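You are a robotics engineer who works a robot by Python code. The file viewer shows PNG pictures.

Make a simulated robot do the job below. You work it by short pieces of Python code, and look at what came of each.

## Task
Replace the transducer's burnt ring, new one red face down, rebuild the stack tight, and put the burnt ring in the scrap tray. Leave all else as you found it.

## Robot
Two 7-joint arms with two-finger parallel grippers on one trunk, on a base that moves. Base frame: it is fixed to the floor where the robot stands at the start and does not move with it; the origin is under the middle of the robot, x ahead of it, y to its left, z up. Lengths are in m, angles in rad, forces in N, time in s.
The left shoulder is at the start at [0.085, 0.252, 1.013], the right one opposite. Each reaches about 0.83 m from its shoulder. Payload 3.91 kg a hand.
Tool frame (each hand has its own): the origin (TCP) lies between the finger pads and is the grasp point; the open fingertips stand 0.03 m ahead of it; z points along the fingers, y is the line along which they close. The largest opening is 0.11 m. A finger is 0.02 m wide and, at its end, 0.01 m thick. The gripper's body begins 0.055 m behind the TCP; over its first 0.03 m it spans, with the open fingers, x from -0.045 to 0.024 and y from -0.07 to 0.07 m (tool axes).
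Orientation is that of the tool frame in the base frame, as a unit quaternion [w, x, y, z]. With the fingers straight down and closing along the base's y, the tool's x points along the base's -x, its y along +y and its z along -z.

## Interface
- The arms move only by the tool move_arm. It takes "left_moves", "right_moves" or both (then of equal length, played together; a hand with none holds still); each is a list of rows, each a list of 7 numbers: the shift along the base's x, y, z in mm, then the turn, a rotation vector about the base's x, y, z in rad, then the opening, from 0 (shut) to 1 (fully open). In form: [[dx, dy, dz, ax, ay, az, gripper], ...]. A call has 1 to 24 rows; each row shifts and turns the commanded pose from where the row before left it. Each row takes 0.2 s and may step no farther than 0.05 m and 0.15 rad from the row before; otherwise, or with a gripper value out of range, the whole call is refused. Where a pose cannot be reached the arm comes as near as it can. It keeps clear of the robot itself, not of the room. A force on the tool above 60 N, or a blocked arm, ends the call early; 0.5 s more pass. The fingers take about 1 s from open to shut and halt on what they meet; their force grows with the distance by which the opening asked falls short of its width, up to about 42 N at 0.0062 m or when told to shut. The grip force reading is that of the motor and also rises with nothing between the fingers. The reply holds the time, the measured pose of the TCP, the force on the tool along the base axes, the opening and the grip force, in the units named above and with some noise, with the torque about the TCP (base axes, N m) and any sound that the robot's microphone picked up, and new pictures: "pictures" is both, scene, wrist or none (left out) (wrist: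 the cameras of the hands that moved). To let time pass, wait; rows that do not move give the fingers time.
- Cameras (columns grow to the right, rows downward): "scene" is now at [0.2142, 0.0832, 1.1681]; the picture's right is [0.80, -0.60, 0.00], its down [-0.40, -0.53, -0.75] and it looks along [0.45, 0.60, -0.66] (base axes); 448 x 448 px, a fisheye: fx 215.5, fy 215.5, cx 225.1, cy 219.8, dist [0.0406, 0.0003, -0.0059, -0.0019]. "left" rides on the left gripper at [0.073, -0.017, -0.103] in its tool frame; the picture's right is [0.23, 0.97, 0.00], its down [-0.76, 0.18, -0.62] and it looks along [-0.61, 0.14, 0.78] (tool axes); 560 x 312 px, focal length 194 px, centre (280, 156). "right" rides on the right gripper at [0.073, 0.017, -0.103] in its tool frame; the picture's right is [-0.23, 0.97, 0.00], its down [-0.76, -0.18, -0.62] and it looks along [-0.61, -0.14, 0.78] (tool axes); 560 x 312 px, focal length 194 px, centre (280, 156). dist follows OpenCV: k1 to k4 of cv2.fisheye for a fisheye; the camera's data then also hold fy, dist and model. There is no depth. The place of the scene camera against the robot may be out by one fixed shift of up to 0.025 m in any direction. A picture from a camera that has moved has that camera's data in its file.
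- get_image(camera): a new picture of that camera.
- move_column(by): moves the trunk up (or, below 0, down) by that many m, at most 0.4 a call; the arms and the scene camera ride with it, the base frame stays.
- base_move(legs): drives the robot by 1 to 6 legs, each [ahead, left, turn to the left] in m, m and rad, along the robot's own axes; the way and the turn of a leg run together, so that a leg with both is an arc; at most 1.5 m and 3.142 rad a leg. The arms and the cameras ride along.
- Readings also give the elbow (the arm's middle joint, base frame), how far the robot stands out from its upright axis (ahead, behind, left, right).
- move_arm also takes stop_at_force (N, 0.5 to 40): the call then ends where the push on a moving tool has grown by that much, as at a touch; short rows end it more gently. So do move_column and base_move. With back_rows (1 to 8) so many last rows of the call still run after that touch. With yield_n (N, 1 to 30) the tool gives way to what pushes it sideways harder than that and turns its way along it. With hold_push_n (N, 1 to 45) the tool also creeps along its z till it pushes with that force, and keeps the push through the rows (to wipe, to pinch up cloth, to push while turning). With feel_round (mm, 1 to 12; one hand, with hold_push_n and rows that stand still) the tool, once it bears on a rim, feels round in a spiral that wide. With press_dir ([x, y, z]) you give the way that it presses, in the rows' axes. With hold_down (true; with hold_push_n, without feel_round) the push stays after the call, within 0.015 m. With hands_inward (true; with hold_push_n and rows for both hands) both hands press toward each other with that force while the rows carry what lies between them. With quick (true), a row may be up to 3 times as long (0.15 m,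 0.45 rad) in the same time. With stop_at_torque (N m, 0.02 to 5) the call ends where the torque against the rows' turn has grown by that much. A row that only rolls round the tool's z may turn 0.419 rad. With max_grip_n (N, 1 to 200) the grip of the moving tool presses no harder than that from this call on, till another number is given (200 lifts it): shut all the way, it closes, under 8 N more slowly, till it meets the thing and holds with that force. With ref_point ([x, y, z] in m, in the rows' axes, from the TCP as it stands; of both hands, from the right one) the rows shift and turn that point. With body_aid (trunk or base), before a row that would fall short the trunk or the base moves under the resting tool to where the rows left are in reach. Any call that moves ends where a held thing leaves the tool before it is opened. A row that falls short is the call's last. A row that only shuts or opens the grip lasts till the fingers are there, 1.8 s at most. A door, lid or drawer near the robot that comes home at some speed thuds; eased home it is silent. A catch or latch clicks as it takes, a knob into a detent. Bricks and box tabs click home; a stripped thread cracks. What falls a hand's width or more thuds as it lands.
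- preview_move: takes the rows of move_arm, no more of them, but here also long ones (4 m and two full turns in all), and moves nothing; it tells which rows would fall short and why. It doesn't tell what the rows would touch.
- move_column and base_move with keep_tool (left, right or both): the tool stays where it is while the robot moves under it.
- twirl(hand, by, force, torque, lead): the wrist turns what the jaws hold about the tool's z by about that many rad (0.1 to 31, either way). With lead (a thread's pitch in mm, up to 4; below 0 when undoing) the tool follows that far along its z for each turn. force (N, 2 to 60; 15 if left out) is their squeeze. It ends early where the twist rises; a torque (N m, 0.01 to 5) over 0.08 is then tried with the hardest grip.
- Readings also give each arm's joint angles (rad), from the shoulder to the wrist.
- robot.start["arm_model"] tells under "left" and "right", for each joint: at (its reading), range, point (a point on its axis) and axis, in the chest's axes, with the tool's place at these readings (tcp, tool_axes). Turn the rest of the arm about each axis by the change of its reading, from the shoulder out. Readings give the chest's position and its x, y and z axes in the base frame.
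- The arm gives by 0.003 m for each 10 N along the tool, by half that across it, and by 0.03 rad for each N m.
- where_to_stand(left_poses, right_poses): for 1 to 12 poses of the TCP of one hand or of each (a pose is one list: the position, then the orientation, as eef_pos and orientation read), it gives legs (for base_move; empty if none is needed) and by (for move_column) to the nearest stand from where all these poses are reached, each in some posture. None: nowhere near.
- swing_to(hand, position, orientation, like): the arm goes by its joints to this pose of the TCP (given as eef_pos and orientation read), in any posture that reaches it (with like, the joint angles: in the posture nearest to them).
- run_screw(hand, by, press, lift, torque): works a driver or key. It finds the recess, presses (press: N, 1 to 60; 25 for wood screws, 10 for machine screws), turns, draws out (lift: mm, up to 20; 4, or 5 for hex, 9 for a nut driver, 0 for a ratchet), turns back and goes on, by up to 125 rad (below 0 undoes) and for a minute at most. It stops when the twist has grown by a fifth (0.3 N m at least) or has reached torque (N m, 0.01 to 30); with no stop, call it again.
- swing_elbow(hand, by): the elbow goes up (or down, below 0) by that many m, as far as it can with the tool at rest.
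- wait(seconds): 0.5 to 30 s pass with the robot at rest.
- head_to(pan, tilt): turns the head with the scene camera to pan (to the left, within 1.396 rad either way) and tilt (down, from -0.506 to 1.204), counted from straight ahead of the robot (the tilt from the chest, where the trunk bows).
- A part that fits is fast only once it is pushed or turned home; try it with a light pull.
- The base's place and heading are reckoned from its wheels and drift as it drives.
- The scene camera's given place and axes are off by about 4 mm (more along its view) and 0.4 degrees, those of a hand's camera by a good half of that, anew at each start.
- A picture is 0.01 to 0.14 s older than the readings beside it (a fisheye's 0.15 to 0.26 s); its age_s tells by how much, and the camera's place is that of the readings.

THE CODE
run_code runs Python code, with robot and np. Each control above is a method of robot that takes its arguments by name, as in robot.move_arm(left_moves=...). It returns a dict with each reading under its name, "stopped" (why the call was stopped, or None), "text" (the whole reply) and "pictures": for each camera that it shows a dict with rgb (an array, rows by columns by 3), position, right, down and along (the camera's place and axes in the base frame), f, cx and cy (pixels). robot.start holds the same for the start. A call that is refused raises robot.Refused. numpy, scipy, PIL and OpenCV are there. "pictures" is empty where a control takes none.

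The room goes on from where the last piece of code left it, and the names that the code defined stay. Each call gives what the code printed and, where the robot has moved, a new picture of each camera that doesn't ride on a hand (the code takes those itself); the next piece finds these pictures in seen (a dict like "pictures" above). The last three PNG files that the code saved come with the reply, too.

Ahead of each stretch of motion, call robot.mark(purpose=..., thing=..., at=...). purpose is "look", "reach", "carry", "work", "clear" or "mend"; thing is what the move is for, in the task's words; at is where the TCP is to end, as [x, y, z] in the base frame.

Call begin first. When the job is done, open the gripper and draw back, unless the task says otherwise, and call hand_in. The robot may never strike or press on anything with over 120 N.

Request:
begin()

```text
The code runs in /workdir/runs/start0.
time: 0.0
left_eef_pos: [0.2035, 0.6068, 0.9916]
left_orientation: [0.0, 0.0, 1.0, 0.0]
left_wrist_force: [0.3, -0.8, 0.2]
left_wrist_torque: [-0.03, 0.03, 0.01]
left_gripper_width: 0.11
left_finger_force: 0.1
left_joint angles: [2.628, 0.206, 1.257, 1.948, 1.087, 1.595, 0.913]
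left_elbow: [0.3691, 0.3483, 1.1593]
right_eef_pos: [0.3504, -0.32, 1.0645]
right_orientation: [0.0, 0.0, 1.0, 0.0]
right_wrist_force: [-0.3, 0.3, -0.1]
right_wrist_torque: [-0.01, 0.0, 0.02]
right_gripper_width: 0.1101
right_finger_force: 0.1
right_joint angles: [0.44, 2.079, 0.77, 2.124, -0.841, 1.724, -2.285]
right_elbow: [0.1365, -0.5322, 1.1851]
trunk travel left (down, up): [-0.273, 0.242]
robot x, y, heading: [0.0004, -0.0007, -0.002]
stands out: [0.449, 0.319, 0.677, 0.611]
chest position: [0.0686, 0.0005, 1.0243]
chest axes: [[0.8189, 0.0, -0.574], [0.0, 1.0, 0.0], [0.574, 0.0, 0.8189]]
head pan, tilt: [0.932, 0.726]
at 0 s; pictures: scene
```

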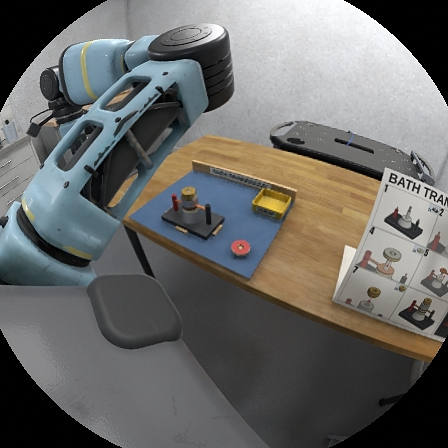

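```python
from PIL import Image
import numpy as np, json
s=robot.start
print(s.keys())
print(s['arm_model'])
p=s['pictures']['scene']
print({k:v for k,v in p.items() if k!='rgb'})
def save(rgb,name,box=None,z=3):
    im=Image.fromarray(np.asarray(rgb).astype(np.uint8))
    if box: im=im.crop(box)
    im=im.resize((int(im.width*z),int(im.height*z)),Image.LANCZOS)
    im.save(name)
save(p['rgb'],'a.png',(120,140,320,290),6)
save(p['rgb'],'b.png',(320,160,448,350),6)
r=robot.get_image(camera='left')
print(r.keys())
save(r['pictures']['left']['rgb'],'c.png',None,2)
print({k:v for k,v in r['pictures']['left'].items() if k!='rgb'})
```

```text
dict_keys(['stopped', 'text', 'time', 'left_eef_pos', 'left_orientation', 'left_wrist_force', 'left_wrist_torque', 'left_gripper_width', 'left_finger_force', 'left_joint angles', 'left_elbow', 'right_eef_pos', 'right_orientation', 'right_wrist_force', 'right_wrist_torque', 'right_gripper_width', 'right_finger_force', 'right_joint angles', 'right_elbow', 'trunk travel left (down, up)', 'robot x, y, heading', 'stands out', 'chest position', 'chest axes', 'head pan, tilt', 'pictures', 'arm_model'])
{'left': {'at': [2.62916, 0.20525, 1.25716, 1.94726, 1.08769, 1.59541, 0.91263], 'range': [[-1.15192, 2.96706], [-0.40143, 2.56563], [-2.56563, 2.56563], [0.03491, 2.51327], [-2.86234, 2.86234], [-2.00713, 2.00713], [-3.00197, 3.00197]], 'point': [[0.02, 0.182, 0.0], [0.02, 0.252, 0.0], [0.0679, 0.2723, 0.0852], [0.1688, 0.3478, 0.2834], [0.1276, 0.4415, 0.2746], [0.02, 0.6067, 0.2056], [0.0516, 0.6068, 0.1606]], 'axis': [[0.0, -1.0, 0.0], [-0.8715, 0.0, 0.4903], [-0.48, -0.2038, -0.8532], [-0.7982, -0.3021, 0.5212], [0.515, -0.7911, 0.3302], [-0.6476, -0.6114, -0.4547], [-0.5741, -0.0009, 0.8188]], 'slides': [False, False, False, False, False,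 False, False], 'tcp': [0.1291, 0.6069, 0.05], 'tool_axes': [[-0.8188, 0.0003, -0.5741], [-0.0003, 1.0, 0.0009], [0.5741, 0.0009, -0.8188]]}, 'right': {'at': [0.43965, 2.07921, 0.76917, 2.12424, -0.84195, 1.72386, -2.28394], 'range': [[-1.15192, 2.96706], [-0.40143, 2.56563], [-2.56563, 2.56563], [0.03491, 2.51327], [-2.86234, 2.86234], [-2.00713, 2.00713], [-3.00197, 3.00197]], 'point': [[0.02, -0.182, 0.0], [0.02, -0.252, 0.0], [-0.0007, -0.3392, 0.044], [-0.0372, -0.5325, 0.1723], [0.0071, -0.476, 0.2458], [0.0995, -0.32, 0.3495], [0.131, -0.32, 0.3044]], 'axis': [[0.0, -1.0, 0.0], [-0.9049, 0.0, -0.4257], [-0.2072, -0.8735, 0.4405], [-0.8965, 0.3498, 0.2719], [0.4421, 0.7472, 0.4963], [-0.6191, 0.6545, -0.434], [0.5741, 0.0001, -0.8188]], 'slides': [False, False, False, False, False, False, False], 'tcp': [0.2085, -0.3199, 0.1939], 'tool_axes': [[-0.8188, 0.0004, -0.5741], [0.0002, 1.0, 0.0003], [0.5741, 0.0001, -0.8188]]}}
{'position': array([0.2142, 0.0832, 1.1681]), 'right': array([ 0.8033, -0.5955,  0.    ]), 'down': array([-0.3955, -0.5335, -0.7477]), 'along': array([ 0.4453,  0.6006, -0.6641]), 'f': 215.5, 'cx': 225.1, 'cy': 219.8, 'fy': 215.5, 'dist': array([ 0.0406,  0.0003, -0.0059, -0.0019]), 'model': 'fisheye', 'age_s': 0.225}
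dict_keys(['stopped', 'text', 'taken', 'pictures'])
{'position': array([0.1296, 0.5909, 1.0931]), 'right': array([-0.2275,  0.9738,  0.0013]), 'down': array([0.7613, 0.177 , 0.6238]), 'along': array([ 0.6073,  0.1428, -0.7815]), 'f': 193.8, 'cx': 280.0, 'cy': 156.0, 'age_s': 0.015}
at 0 s; pictures: a.png, b.png, c.png
```

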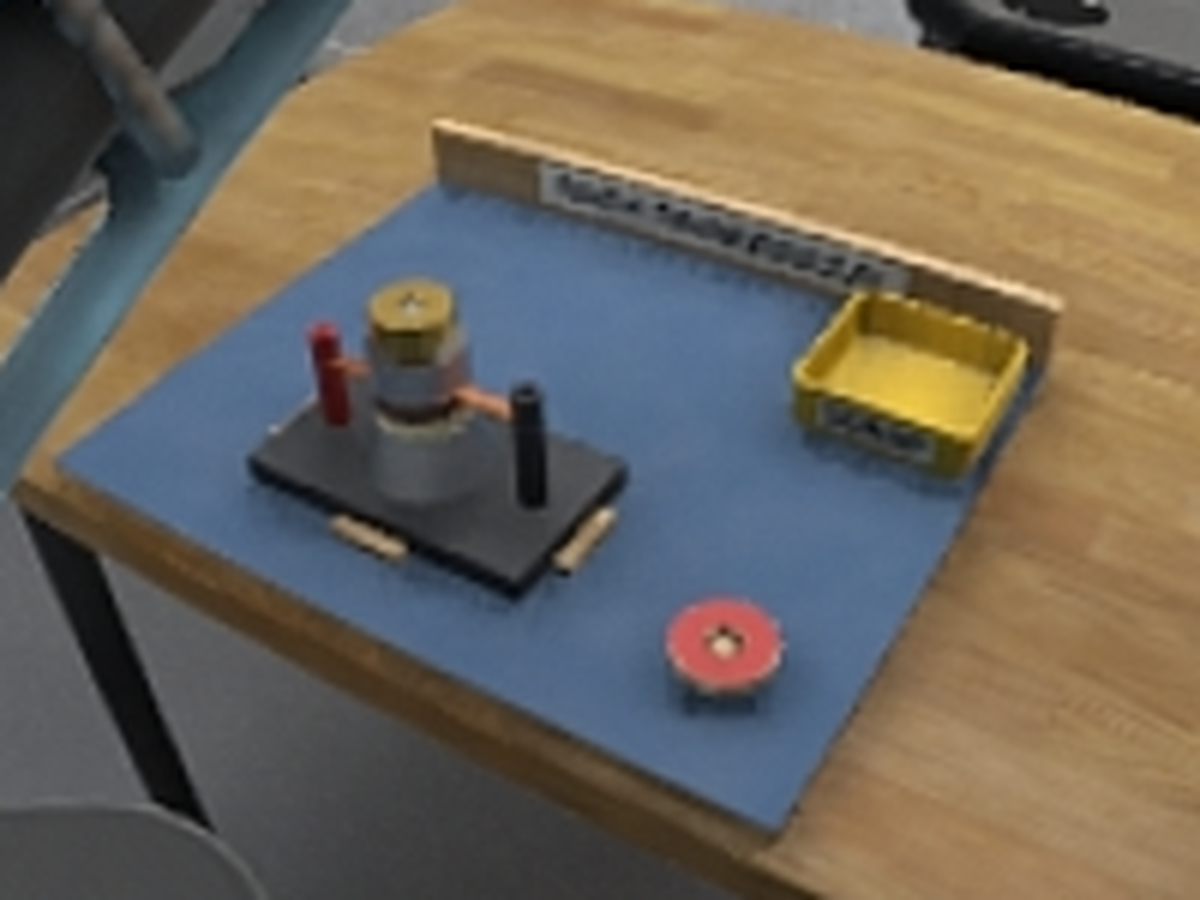

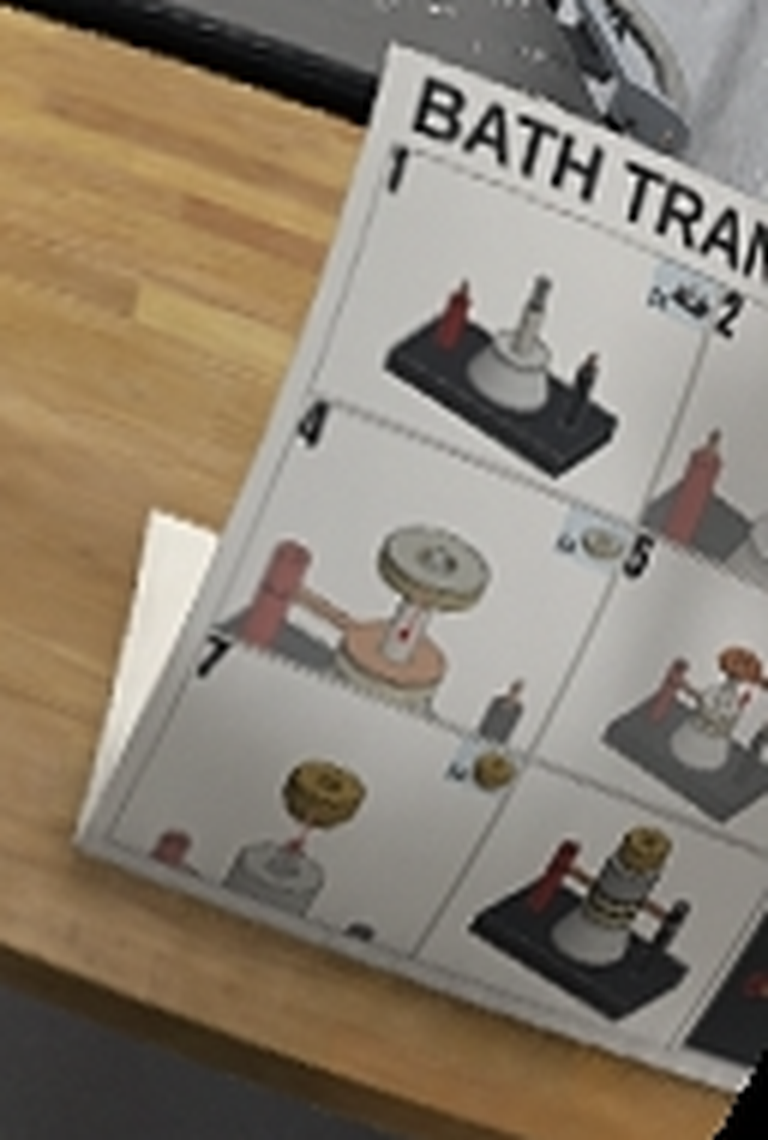

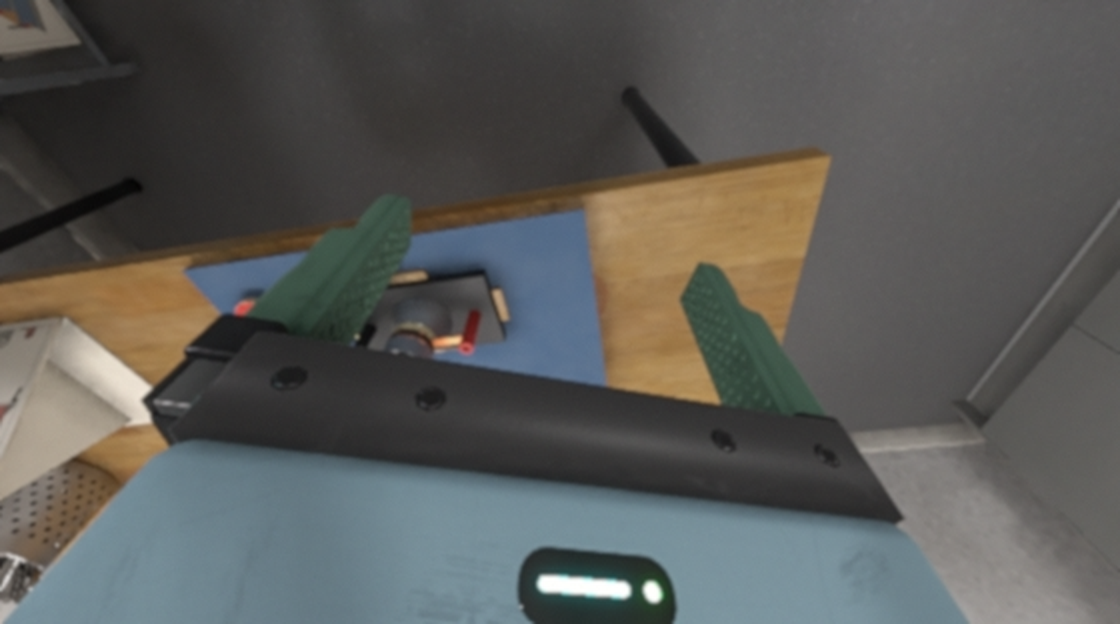

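```python
import cv2
P0=robot.start['pictures']['scene']
def avg(cam,n=6):
    ims=[];pp=None
    for i in range(n):
        pp=robot.get_image(camera=cam)['pictures'][cam]
        ims.append(pp['rgb'].astype(float))
    pp=dict(pp); pp['rgb']=np.clip(np.mean(ims,0),0,255).astype(np.uint8)
    return pp
S0=avg('scene',8)
L0=avg('left',4)
R0=avg('right',4)
save(R0['rgb'],'c.png',None,2)
robot.mark(purpose='look',thing='instruction board',at=[0.2035,0.6068,0.9916])
r=robot.head_to(pan=0.05,tilt=0.45)
print(r['text'])
S1=avg('scene',8)
save(S1['rgb'],'a.png',None,2.5)
```

```text
time: 1.6
left_eef_pos: [0.2035, 0.6068, 0.9916]
left_orientation: [0.0, 0.0, 1.0, 0.001]
left_wrist_force: [-0.1, -0.1, 0.0]
left_wrist_torque: [0.01, 0.05, 0.02]
left_gripper_width: 0.11
left_finger_force: 0.0
left_joint angles: [2.628, 0.206, 1.257, 1.948, 1.087, 1.595, 0.913]
left_elbow: [0.3691, 0.3483, 1.1593]
right_eef_pos: [0.3504, -0.32, 1.0645]
right_orientation: [0.0, 0.0, 1.0, 0.0]
right_wrist_force: [0.3, -0.1, 0.1]
right_wrist_torque: [-0.01, 0.03, -0.04]
right_gripper_width: 0.1101
right_finger_force: 0.0
right_joint angles: [0.44, 2.079, 0.77, 2.124, -0.841, 1.724, -2.285]
right_elbow: [0.1365, -0.5322, 1.1851]
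trunk travel left (down, up): [-0.273, 0.242]
robot x, y, heading: [0.0004, -0.0007, -0.002]
stands out: [0.449, 0.319, 0.677, 0.611]
chest position: [0.0686, 0.0005, 1.0243]
chest axes: [[0.8189, 0.0, -0.574], [0.0, 1.0, 0.0], [0.574, 0.0, 0.8189]]
head pan, tilt: [0.051, 0.452]
at 2 s; pictures: scene, c.png, a.png
```

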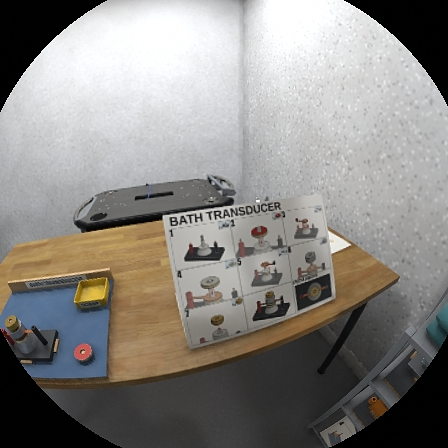

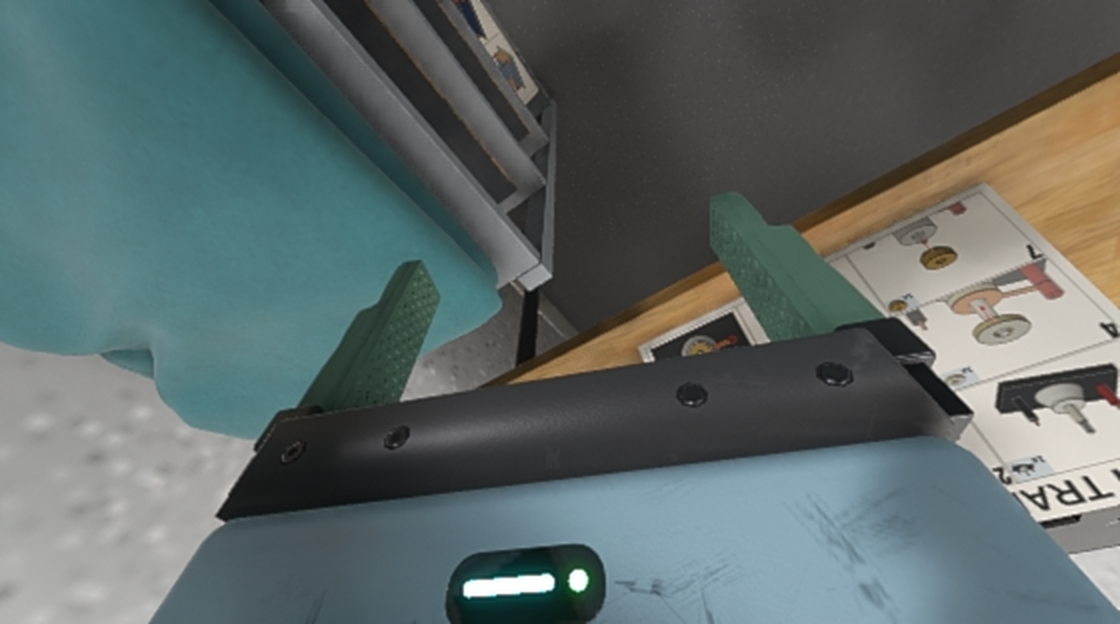

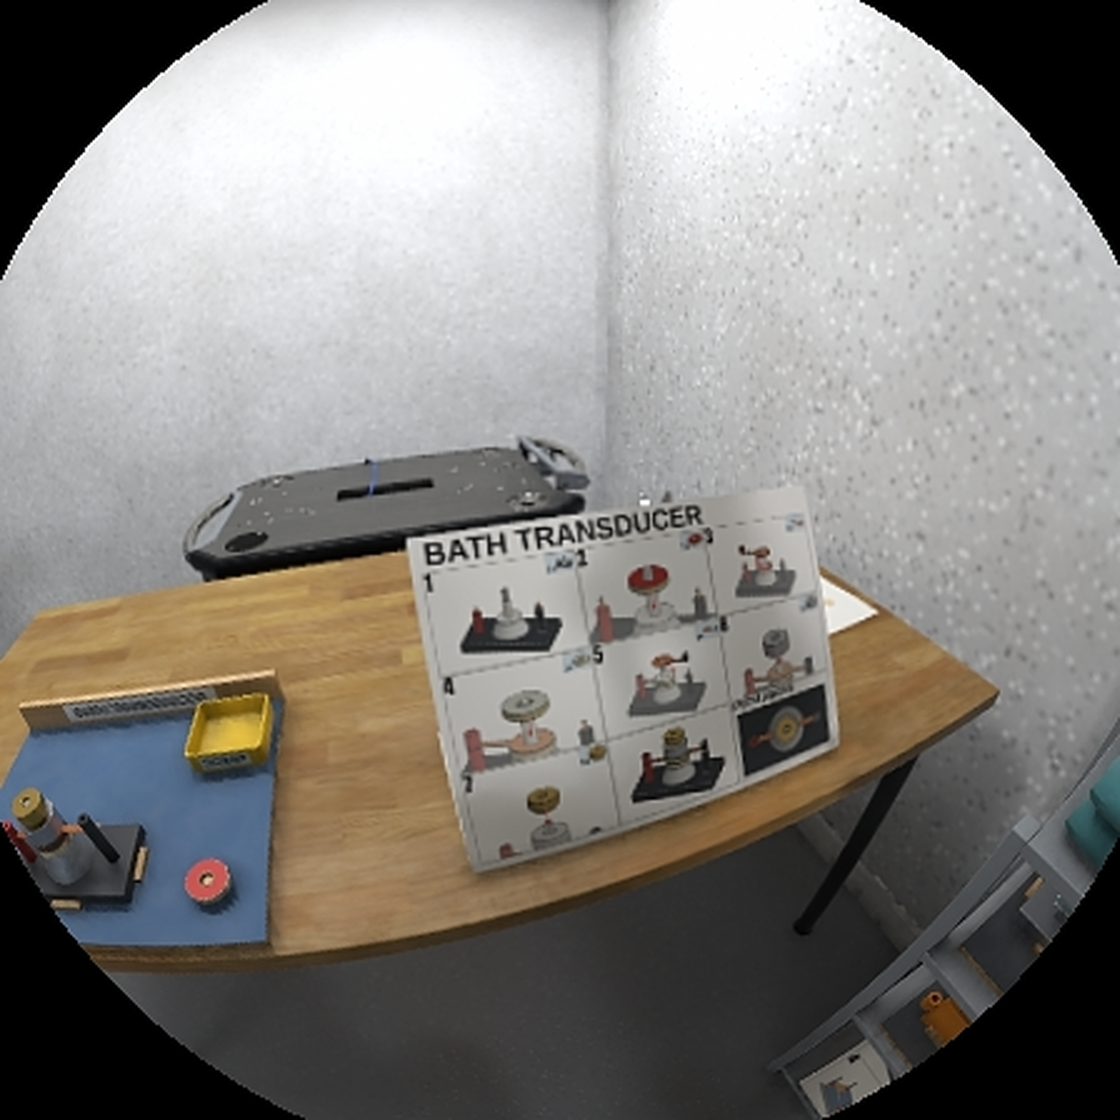

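```python
save(S1['rgb'],'a.png',(160,190,345,355),7)
save(S1['rgb'],'b.png',(0,260,130,390),8)
def ray(p,u,v):
    if p.get('model')=='fisheye':
        K=np.array([[p['f'],0,p['cx']],[0,p.get('fy',p['f']),p['cy']],[0,0,1.]])
        xd=(u-p['cx'])/p['f']; yd=(v-p['cy'])/p.get('fy',p['f'])
        td=np.hypot(xd,yd); k=p['dist']; th=td
        for i in range(20):
            f=th*(1+k[0]*th**2+k[1]*th**4+k[2]*th**6+k[3]*th**8)-td
            df=1+3*k[0]*th**2+5*k[1]*th**4+7*k[2]*th**6+9*k[3]*th**8
            th-=f/df
        s=np.sin(th)/max(td,1e-12)
        d=np.array([xd*s,yd*s,np.cos(th)])
    else:
        d=np.array([(u-p['cx'])/p['f'],(v-p['cy'])/p['f'],1.]); d/=np.linalg.norm(d)
    return np.array(p['position']), d[0]*np.array(p['right'])+d[1]*np.array(p['down'])+d[2]*np.array(p['along'])
def proj(p,X):
    X=np.atleast_2d(np.array(X,float))-np.array(p['position'])
    x=X@np.array(p['right']);y=X@np.array(p['down']);z=X@np.array(p['along'])
    if p.get('model')=='fisheye':
        r=np.hypot(x,y); th=np.arctan2(r,z);k=p['dist']
        td=th*(1+k[0]*th**2+k[1]*th**4+k[2]*th**6+k[3]*th**8)
        return np.stack([p['cx']+p['f']*td*x/np.maximum(r,1e-12),p['cy']+p['fy']*td*y/np.maximum(r,1e-12)],1)
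    return np.stack([p['cx']+p['f']*x/z,p['cy']+p['f']*y/z],1)
def onz(p,u,v,z):
    o,d=ray(p,u,v); return o+d*(z-o[2])/d[2]
def tri(*obs):
    A=np.zeros((3,3));b=np.zeros(3);rs=[]
    for p,u,v in obs:
        o,d=ray(p,u,v); d=d/np.linalg.norm(d); M=np.eye(3)-np.outer(d,d);A+=M;b+=M@o;rs.append((o,M))
    X=np.linalg.solve(A,b)
    return X,[round(float(np.linalg.norm(M@(X-o))),4) for o,M in rs]
print({k:v for k,v in S1.items() if k!='rgb'})
save(L0['rgb'],'c.png',(80,80,320,210),5)
```

```text
{'position': array([0.2679, 0.0058, 1.1983]), 'right': array([ 0.0499, -0.9988,  0.    ]), 'down': array([-0.436 , -0.0218, -0.8997]), 'along': array([ 0.8985,  0.0449, -0.4366]), 'f': 215.5, 'cx': 225.1, 'cy': 219.8, 'fy': 215.5, 'dist': array([ 0.0406,  0.0003, -0.0059, -0.0019]), 'model': 'fisheye', 'age_s': 0.253}
at 2 s; pictures: a.png, b.png, c.png
```

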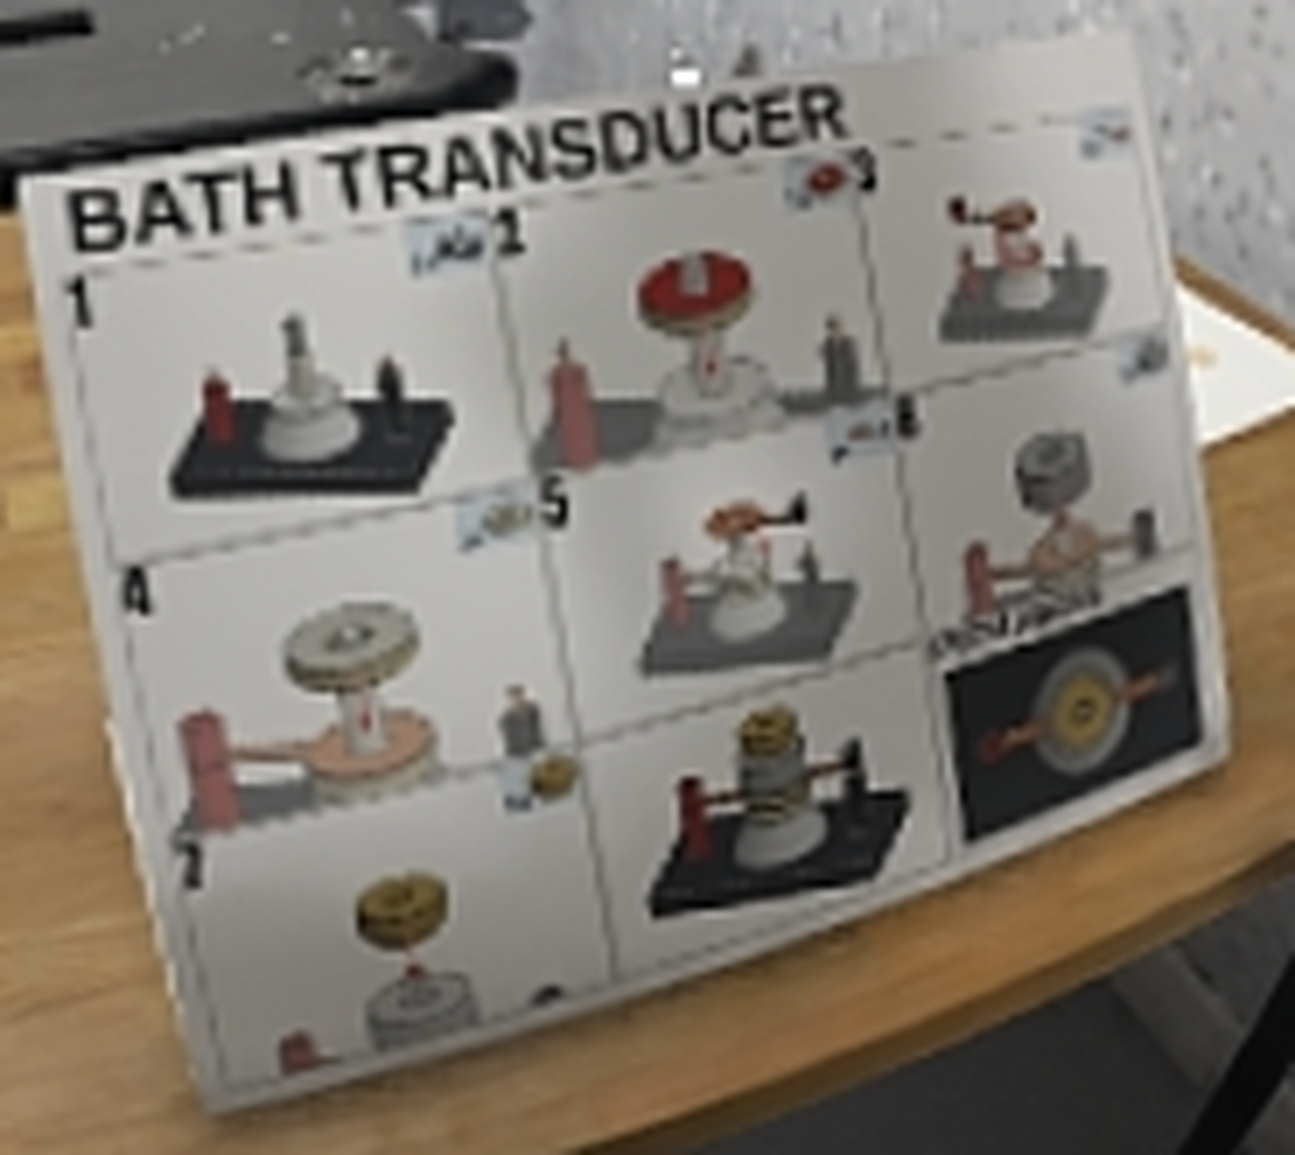

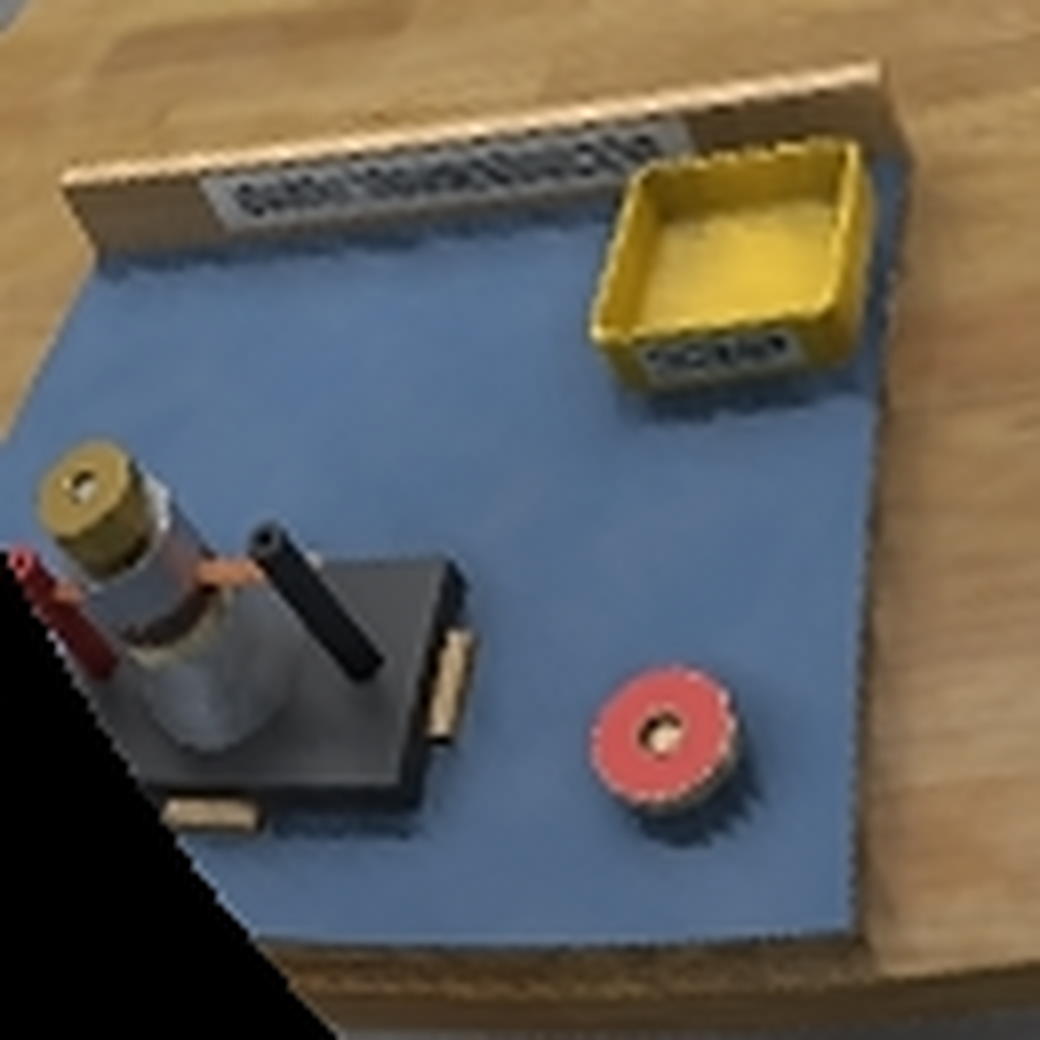

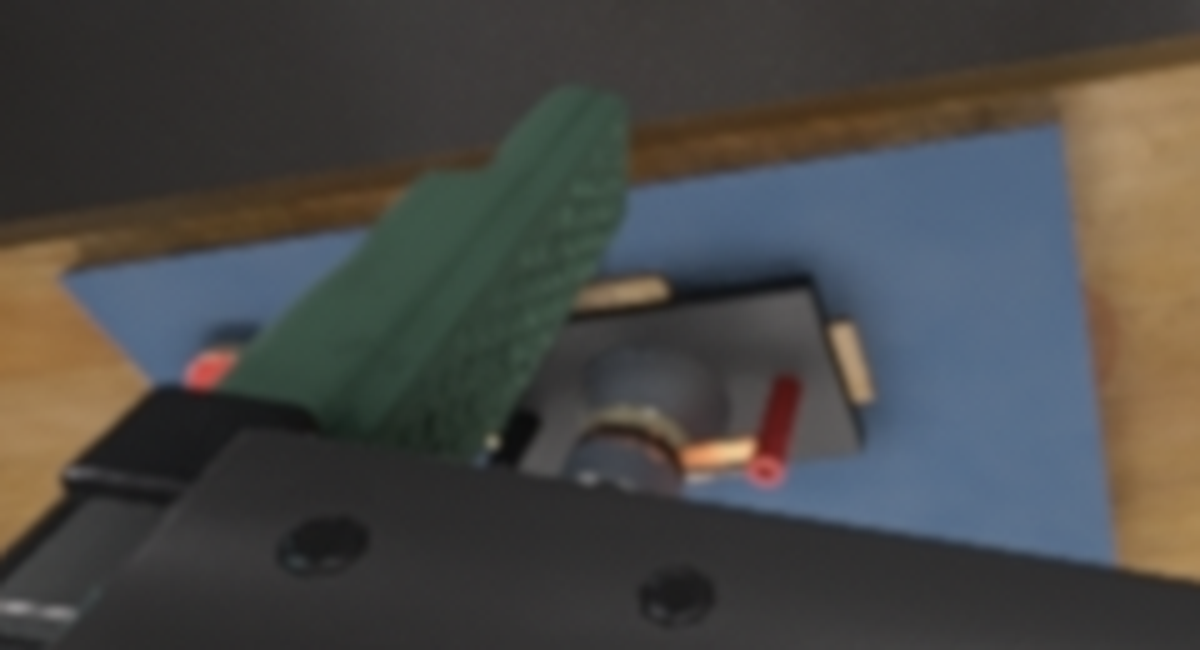

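```python
a=lambda x,y:(S0,120+x/6,140+y/6)
b=lambda x,y:(S1,x/8,260+y/8)
c=lambda x,y:(L0,80+x/5,80+y/5)
np.set_printoptions(precision=4,suppress=True)
print('mat NL',tri(a(57,462),c(1058,125)))
print('mat NR',tri(a(775,830),c(62,275),b(852,935)))
print('red top',tri(a(322,332),c(767,468),b(20,562)))
print('plate NL top',tri(a(248,457),c(808,285)))
print('nut top',tri(a(412,302),b(86,487)))
print('black top',tri(a(527,392),b(266,540)))
print('ring',tri(a(724,641),b(662,733)))
print('plate NR top',tri(a(516,582),b(398,785)))
print('plate FR top',tri(a(627,462),b(447,560)))
print('tray',tri(a(795,372),b(593,335)),tri(a(968,437),b(833,305)),tri(a(1027,343),b(853,145)))
print('board',tri(a(433,123),b(63,180)),tri(a(1060,303),b(878,68)))
```

```text
mat NL (array([0.264 , 0.6443, 0.7579]), [0.0047, 0.0047])
mat NR (array([0.4185, 0.2657, 0.7543]), [0.0016, 0.0063, 0.0048])
red top (array([0.3926, 0.5623, 0.8254]), [0.003, 0.0049, 0.0035])
plate NL top (array([0.3437, 0.5647, 0.7743]), [0.0037, 0.0037])
nut top (array([0.4191, 0.5222, 0.8487]), [0.0022, 0.0022])
black top (array([0.4392, 0.4611, 0.8275]), [0.0013, 0.0013])
ring (array([0.4523, 0.3402, 0.7683]), [0.0012, 0.0012])
plate NR top (array([0.4078, 0.4289, 0.7571]), [0.0009, 0.0009])
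plate FR top (array([0.484 , 0.4498, 0.772 ]), [0.0017, 0.0017])
tray (array([0.5826, 0.4431, 0.7839]), [0.0025, 0.0025]) (array([0.6247, 0.3631, 0.7755]), [0.0021, 0.0021]) (array([0.69  , 0.3837, 0.7922]), [0.0021, 0.0021])
board (array([0.5894, 0.8181, 0.7713]), [0.0034, 0.0034]) (array([0.738 , 0.3989, 0.7902]), [0.0022, 0.0022])
at 2 s; pictures: none, as the robot has not moved
```

```python
zt=0.752
for n,o,z in [('NL',a(57,462),zt),('NL',c(1058,125),zt),('NR',a(775,830),zt),('NR',b(852,935),zt),('NR',c(62,275),zt),('FL',a(440,182),zt),('FL',b(103,260),zt),('FR',b(912,160),zt),
   ('nut',a(412,302),.85),('nut',b(86,487),.85),('ring',a(724,641),.772),('ring',b(662,733),.772),('tray',a(910,365),.78),('tray',b(730,240),.78),
   ('tablecorner',(L0,830/2,155/2),zt),('leg',(L0,630/2,92/2),0),('leg2',(L0,135/2,187/2),0),('cab',(L0,965/2,402/2),0),('cab',(L0,1115/2,212/2),0),('shelf',(L0,130/2,68/2),0),('wall',(L0,860/2,432/2),0)]:
    print(n,onz(*o,z))
from scipy.spatial.transform import Rotation as Rot
from scipy.optimize import least_squares
AM=robot.start['arm_model']
def fk(hand,q,chest=None,full=False):
    m=AM[hand];R=np.eye(3);t=np.zeros(3);pts=[]
    for i in range(7):
        ax=np.array(m['axis'][i]);ax/=np.linalg.norm(ax);p=np.array(m['point'][i])
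        pts.append(R@p+t)
        Ri=Rot.from_rotvec(ax*(q[i]-m['at'][i])).as_matrix()
        t=t+R@(p-Ri@p);R=R@Ri
    P=R@np.array(m['tcp'])+t;T=R@np.array(m['tool_axes']).T
    cp,ca=chest if chest is not None else CH0
    if full: return cp+ca@P,ca@T,[cp+ca@x for x in pts]
    return cp+ca@P,ca@T
CH0=(np.array(s['chest position']),np.array(s['chest axes']).T)
for h in('left','right'):print(fk(h,s[h+'_joint angles'],full=True))
def topview(p,z,x0,x1,y0,y1,res):
    xs=np.arange(x1,x0,-res);ys=np.arange(y1,y0,-res)
    Y,X=np.meshgrid(ys,xs);uv=proj(p,np.stack([X.ravel(),Y.ravel(),np.full(X.size,z)],1))-0.5
    return cv2.remap(p['rgb'],uv[:,0].reshape(X.shape).astype(np.float32),uv[:,1].reshape(X.shape).astype(np.float32),cv2.INTER_CUBIC)
save(topview(S0,zt,0.1,0.9,0.1,0.9,0.001),'a.png',None,1)
```

```text
NL [0.2603 0.6487 0.752 ]
NL [0.2715 0.6466 0.752 ]
NR [0.4179 0.2662 0.752 ]
NR [0.4146 0.2641 0.752 ]
NR [0.4285 0.2624 0.752 ]
FL [0.5693 0.7777 0.752 ]
FL [0.5661 0.7658 0.752 ]
FR [0.7252 0.3868 0.752 ]
nut [0.4199 0.524  0.85  ]
nut [0.4174 0.5166 0.85  ]
ring [0.4512 0.3391 0.772 ]
ring [0.4499 0.336  0.772 ]
tray [0.6412 0.4195 0.78  ]
tray [0.6407 0.4155 0.78  ]
tablecorner [0.176  0.8383 0.752 ]
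leg [0.2587 0.801  0.    ]
leg2 [ 0.8085 -0.4999  0.    ]
cab [1.0697 2.6581 0.    ]
cab [0.2285 2.3243 0.    ]
shelf [ 0.4833 -0.3844  0.    ]
wall [1.3707 2.3613 0.    ]
(array([0.2024, 0.6073, 0.9908]), array([[-1.    , -0.0015, -0.0016],
       [-0.0015,  1.    ,  0.0004],
       [ 0.0016,  0.0004, -1.    ]]), [array([0.085 , 0.1825, 1.0128]), array([0.085 , 0.2525, 1.0128]), array([0.1731, 0.2729, 1.055 ]), array([0.3696, 0.3485, 1.1591]), array([0.3307, 0.4422, 1.1756]), array([0.2028, 0.6072, 1.1809]), array([0.2027, 0.6073, 1.1259])])
(array([ 0.3505, -0.3192,  1.0637]), array([[-1.    , -0.0011,  0.0005],
       [-0.001 ,  1.    ,  0.001 ],
       [-0.0005,  0.0011, -1.    ]]), [array([ 0.085 , -0.1815,  1.0128]), array([ 0.085 , -0.2515,  1.0128]), array([ 0.0933, -0.3387,  1.0607]), array([ 0.137 , -0.532 ,  1.1867]), array([ 0.2154, -0.4755,  1.2216]), array([ 0.3505, -0.3195,  1.2537]), array([ 0.3504, -0.3195,  1.1987])])
at 2 s; pictures: a.png
```

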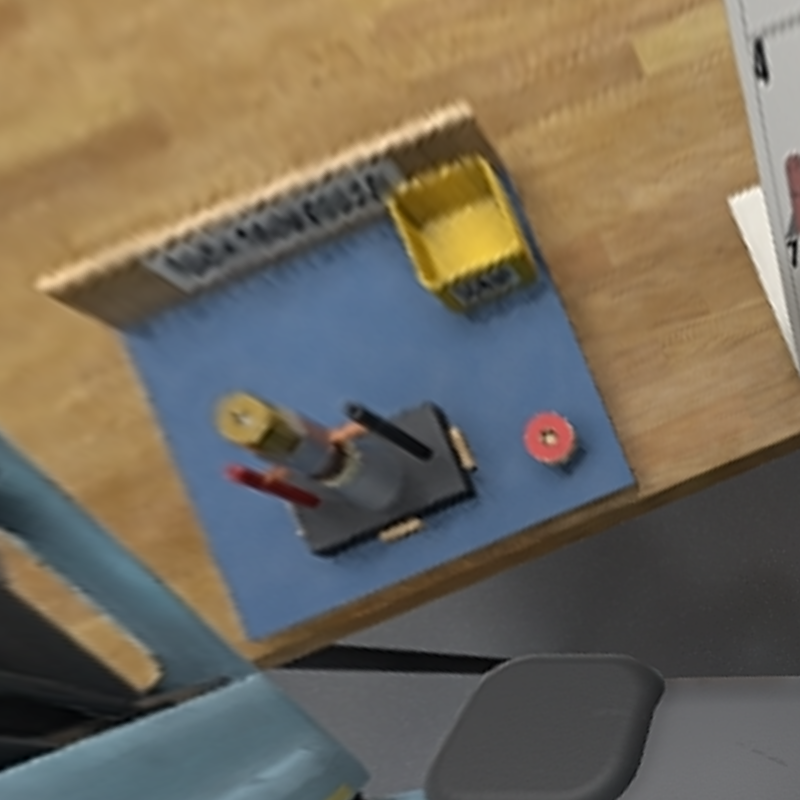

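```python
def Rdown(yaw): return Rot.from_rotvec([0,0,yaw]).as_matrix()@np.diag([-1.,1,-1])
def ik(hand,P,T,q0,chest=None,w=0.02,qref=None):
    rg=np.array(AM[hand]['range']);qref=np.array(q0 if qref is None else qref)
    def f(q):
        p,t=fk(hand,q,chest)
        return np.r_[(p-P)*10,Rot.from_matrix(t@T.T).as_rotvec()*2,w*(q-qref)]
    r=least_squares(f,np.clip(q0,rg[:,0]+.011,rg[:,1]-.011),bounds=(rg[:,0]+.01,rg[:,1]-.01))
    return r.x,np.linalg.norm(r.fun[:6]),np.min(np.minimum(r.x-rg[:,0],rg[:,1]-r.x))
rng=np.random.default_rng(0)
def allik(hand,P,T,n=14,chest=None,show=4):
    rg=np.array(AM[hand]['range']);out=[]
    for i in range(n):
        q,e,m=ik(hand,np.array(P),T,rng.uniform(rg[:,0],rg[:,1]),chest,0.01,rg.mean(1))
        if e<0.01 and not any(np.abs(q-o[1]).max()<0.1 for o in out): out.append((m,q))
    out.sort(key=lambda x:-x[0])
    for m,q in out[:show]: print('   ',round(m,2),q.round(2),fk(hand,q,chest,True)[2][3].round(2))
for yaw in(-1.57,1.57):
    print('stack',yaw);allik('left',[0.47,0.13,0.86],Rdown(yaw))
print('tray');allik('left',[0.63,-0.05,0.81],Rdown(-1.57))
for yaw in(0,1.57):
    print('ring',yaw);allik('right',[0.44,-0.05,0.80],Rdown(yaw))
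```

```text
stack -1.57
    0.08 [ 2.02  0.59 -1.26  1.96 -1.61  1.82  2.92] [0.38 0.41 0.97]
    0.01 [ 1.84  0.52 -1.05  1.96  1.42 -2.   -0.24] [0.37 0.4  0.93]
    0.01 [-0.59  2.56  1.24  1.96 -1.33  1.35  2.87] [0.36 0.41 1.11]
stack 1.57
    0.2 [ 2.04  0.6  -1.29  1.96 -1.6   1.8  -0.22] [0.37 0.42 0.98]
    0.01 [-0.59  2.56  1.24  1.96  1.81 -1.35  2.87] [0.36 0.41 1.11]
    0.01 [-0.59  2.56  1.24  1.96 -1.33  1.35 -0.27] [0.36 0.41 1.11]
    0.01 [ 1.84  0.52 -1.05  1.96  1.42 -2.    2.9 ] [0.37 0.4  0.93]
tray
    0.22 [ 2.21 -0.18 -1.7   0.68 -1.45  1.5   2.43] [0.41 0.16 1.02]
    0.03 [ 1.83 -0.37 -0.49  0.68  0.36 -1.88 -0.94] [0.38 0.12 0.93]
ring 0
    0.38 [ 2.06  0.41 -1.51  1.95 -1.67  1.63 -1.6 ] [ 0.4  -0.36  0.98]
    0.01 [ 1.69  0.31 -1.11  1.95  1.22 -2.    1.45] [ 0.38 -0.33  0.87]
ring 1.57
    0.01 [ 2.96 -0.04 -2.52  1.95 -0.74  0.62  2.71] [ 0.34 -0.22  1.23]
    0.01 [ 2.74  0.19 -2.26  1.95 -1.16  0.9   2.99] [ 0.38 -0.29  1.17]
    0.01 [ 1.69  0.31 -1.11  1.95  1.22 -2.   -0.12] [ 0.38 -0.33  0.87]
at 2 s; pictures: none, as the robot has not moved
```

```python
H=0.385
nl=lambda X:np.array([X[0]*np.cos(H)+X[1]*np.sin(H),-X[0]*np.sin(H)+X[1]*np.cos(H),X[2]])
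d=lambda x,y:(S1,160+x/7,190+y/7)
print('BL',nl(onz(*d(212,1112),0.752)),tri(d(212,1112),(R0,985/2,184/2),(S0,320+78/6,160+845/6)))
print('BR',nl(onz(*d(1225,755),0.752)))
t=tri(d(20,178),(S0,320+392/6,160+45/6));print('TL',nl(t[0]),t[1])
print(robot.preview_move(left_moves=[[267,-477,-50,0,0,1.57,0.6]])['text'])
```

```text
BL [ 0.5198 -0.1065  0.752 ] (array([0.5208, 0.0969, 0.7593]), [0.0032, 0.0043, 0.0019])
BR [ 0.5223 -0.5286  0.752 ]
TL [ 0.6748 -0.1033  1.0138] [0.0011, 0.0011]
left hand would fall short: row 1 (row 1: the arm would meet the robot's body; short by 0.344 m and 0.995 rad; another posture of the arm reaches the last pose; with body_aid the robot looks for a place from which the rows are in reach)
at 2 s; pictures: scene
```

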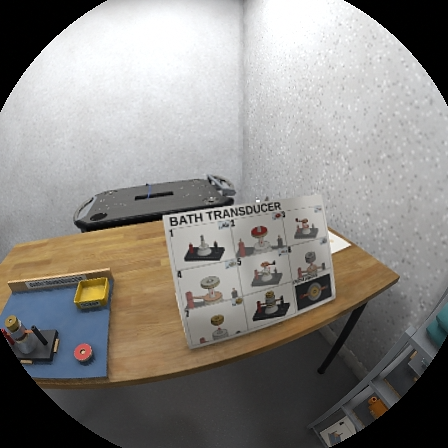

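```python
robot.mark(purpose='reach',thing='transducer',at=[-0.013,0.866,0.992])
r=robot.base_move(legs=[[0.069,0.219,0.385]])
print(r['text'])
S2=avg('scene',4)
robot.mark(purpose='look',thing='transducer',at=list(r['left_eef_pos']))
r=robot.head_to(pan=0.2,tilt=0.95)
print(r['text'])
S3=avg('scene',10)
print({k:v for k,v in S3.items() if k!='rgb'})
save(S3['rgb'],'a.png',None,2.5)
```

```text
time: 4.5
left_eef_pos: [-0.0198, 0.8672, 0.9921]
left_orientation: [0.0, -0.194, 0.981, 0.0]
left_wrist_force: [0.1, -0.1, -0.6]
left_wrist_torque: [-0.02, 0.01, 0.01]
left_gripper_width: 0.11
left_finger_force: 0.0
left_joint angles: [2.628, 0.206, 1.257, 1.948, 1.087, 1.595, 0.913]
left_elbow: [0.2354, 0.694, 1.1585]
right_eef_pos: [0.4703, 0.0679, 1.0639]
right_orientation: [0.0, -0.195, 0.981, 0.0]
right_wrist_force: [0.3, -0.4, 0.4]
right_wrist_torque: [0.0, 0.0, -0.01]
right_gripper_width: 0.1101
right_finger_force: 0.1
right_joint angles: [0.44, 2.079, 0.77, 2.124, -0.841, 1.724, -2.285]
right_elbow: [0.3568, -0.2085, 1.1839]
trunk travel left (down, up): [-0.273, 0.242]
robot x, y, heading: [0.0256, 0.2277, 0.392]
stands out: [0.449, 0.319, 0.677, 0.611]
chest position: [0.089, 0.255, 1.0244]
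chest axes: [[0.7567, 0.313, -0.574], [-0.3823, 0.924, -0.0002], [0.5303, 0.2196, 0.8189]]
head pan, tilt: [0.051, 0.452]
time: 5.8
left_eef_pos: [-0.0198, 0.8672, 0.9923]
left_orientation: [0.0, -0.194, 0.981, 0.001]
left_wrist_force: [0.8, 0.3, -0.2]
left_wrist_torque: [-0.01, -0.02, 0.05]
left_gripper_width: 0.11
left_finger_force: 0.1
left_joint angles: [2.628, 0.206, 1.257, 1.948, 1.087, 1.595, 0.913]
left_elbow: [0.2354, 0.694, 1.1585]
right_eef_pos: [0.4703, 0.0679, 1.0639]
right_orientation: [0.0, -0.195, 0.981, 0.0]
right_wrist_force: [0.8, -0.6, 0.3]
right_wrist_torque: [0.0, -0.02, -0.02]
right_gripper_width: 0.1101
right_finger_force: 0.1
right_joint angles: [0.44, 2.079, 0.77, 2.124, -0.841, 1.724, -2.285]
right_elbow: [0.3568, -0.2085, 1.1839]
trunk travel left (down, up): [-0.273, 0.242]
robot x, y, heading: [0.0256, 0.2278, 0.392]
stands out: [0.449, 0.319, 0.677, 0.611]
chest position: [0.0891, 0.2549, 1.0244]
chest axes: [[0.7566, 0.3131, -0.574], [-0.3824, 0.924, 0.0], [0.5303, 0.2195, 0.8189]]
head pan, tilt: [0.201, 0.948]
{'position': array([0.2384, 0.337 , 1.1467]), 'right': array([ 0.5589, -0.8292,  0.    ]), 'down': array([-0.6736, -0.454 , -0.5832]), 'along': array([ 0.4836,  0.3259, -0.8123]), 'f': 215.5, 'cx': 225.1, 'cy': 219.8, 'fy': 215.5, 'dist': array([ 0.0406,  0.0003, -0.0059, -0.0019]), 'model': 'fisheye', 'age_s': 0.253}
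at 6 s; pictures: scene, a.png
```

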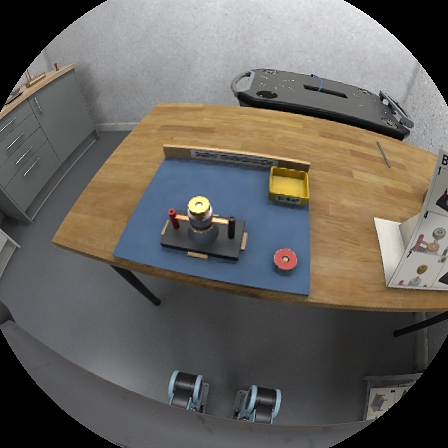

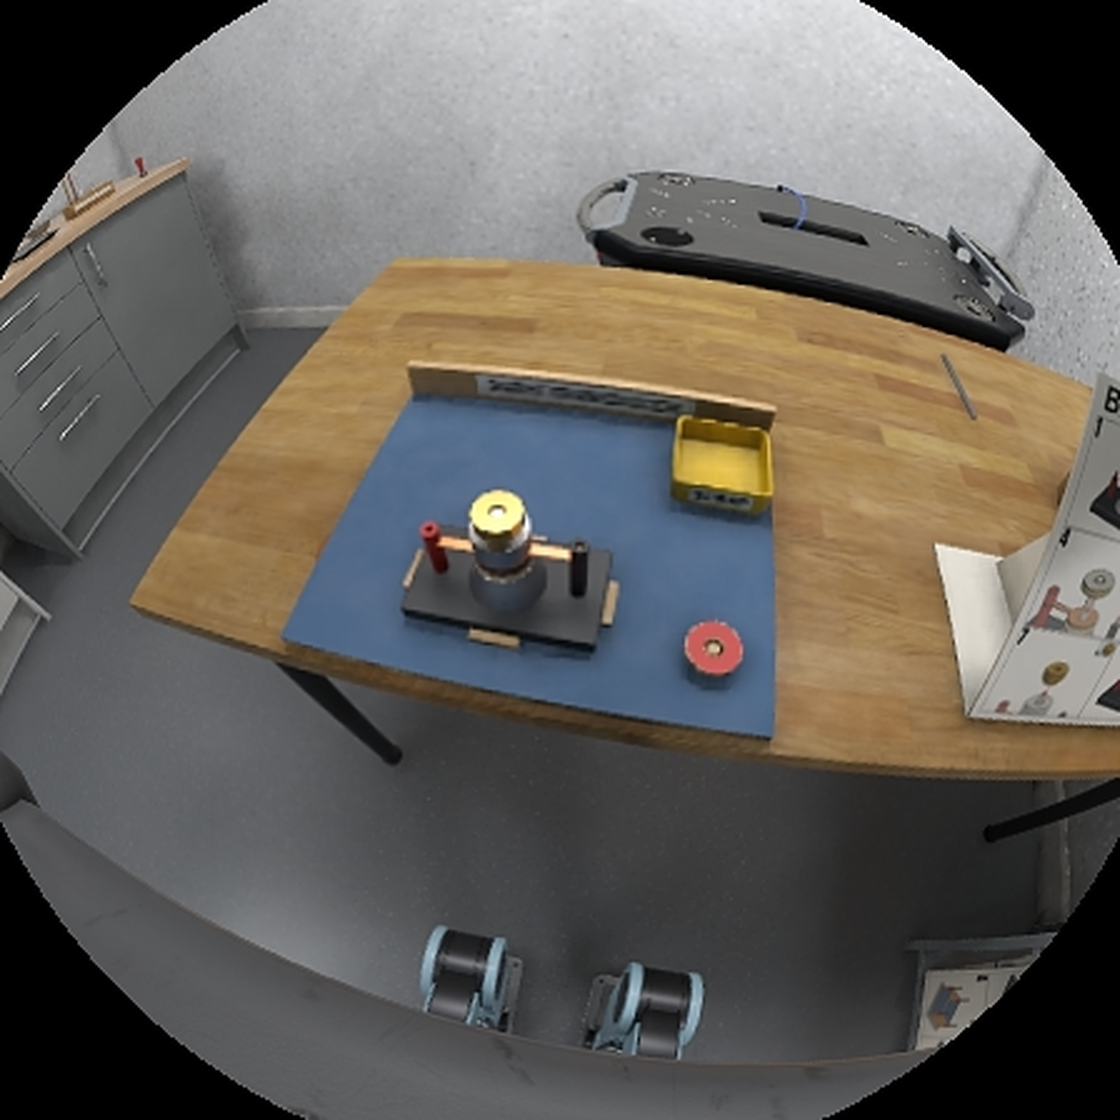

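```python
save(S3['rgb'],'a.png',(155,190,255,265),12)
save(S3['rgb'],'b.png',(255,160,325,300),8)
save(S0['rgb'],'c.png',(155,178,255,268),12)
```

```text
at 6 s; pictures: a.png, b.png, c.png
```

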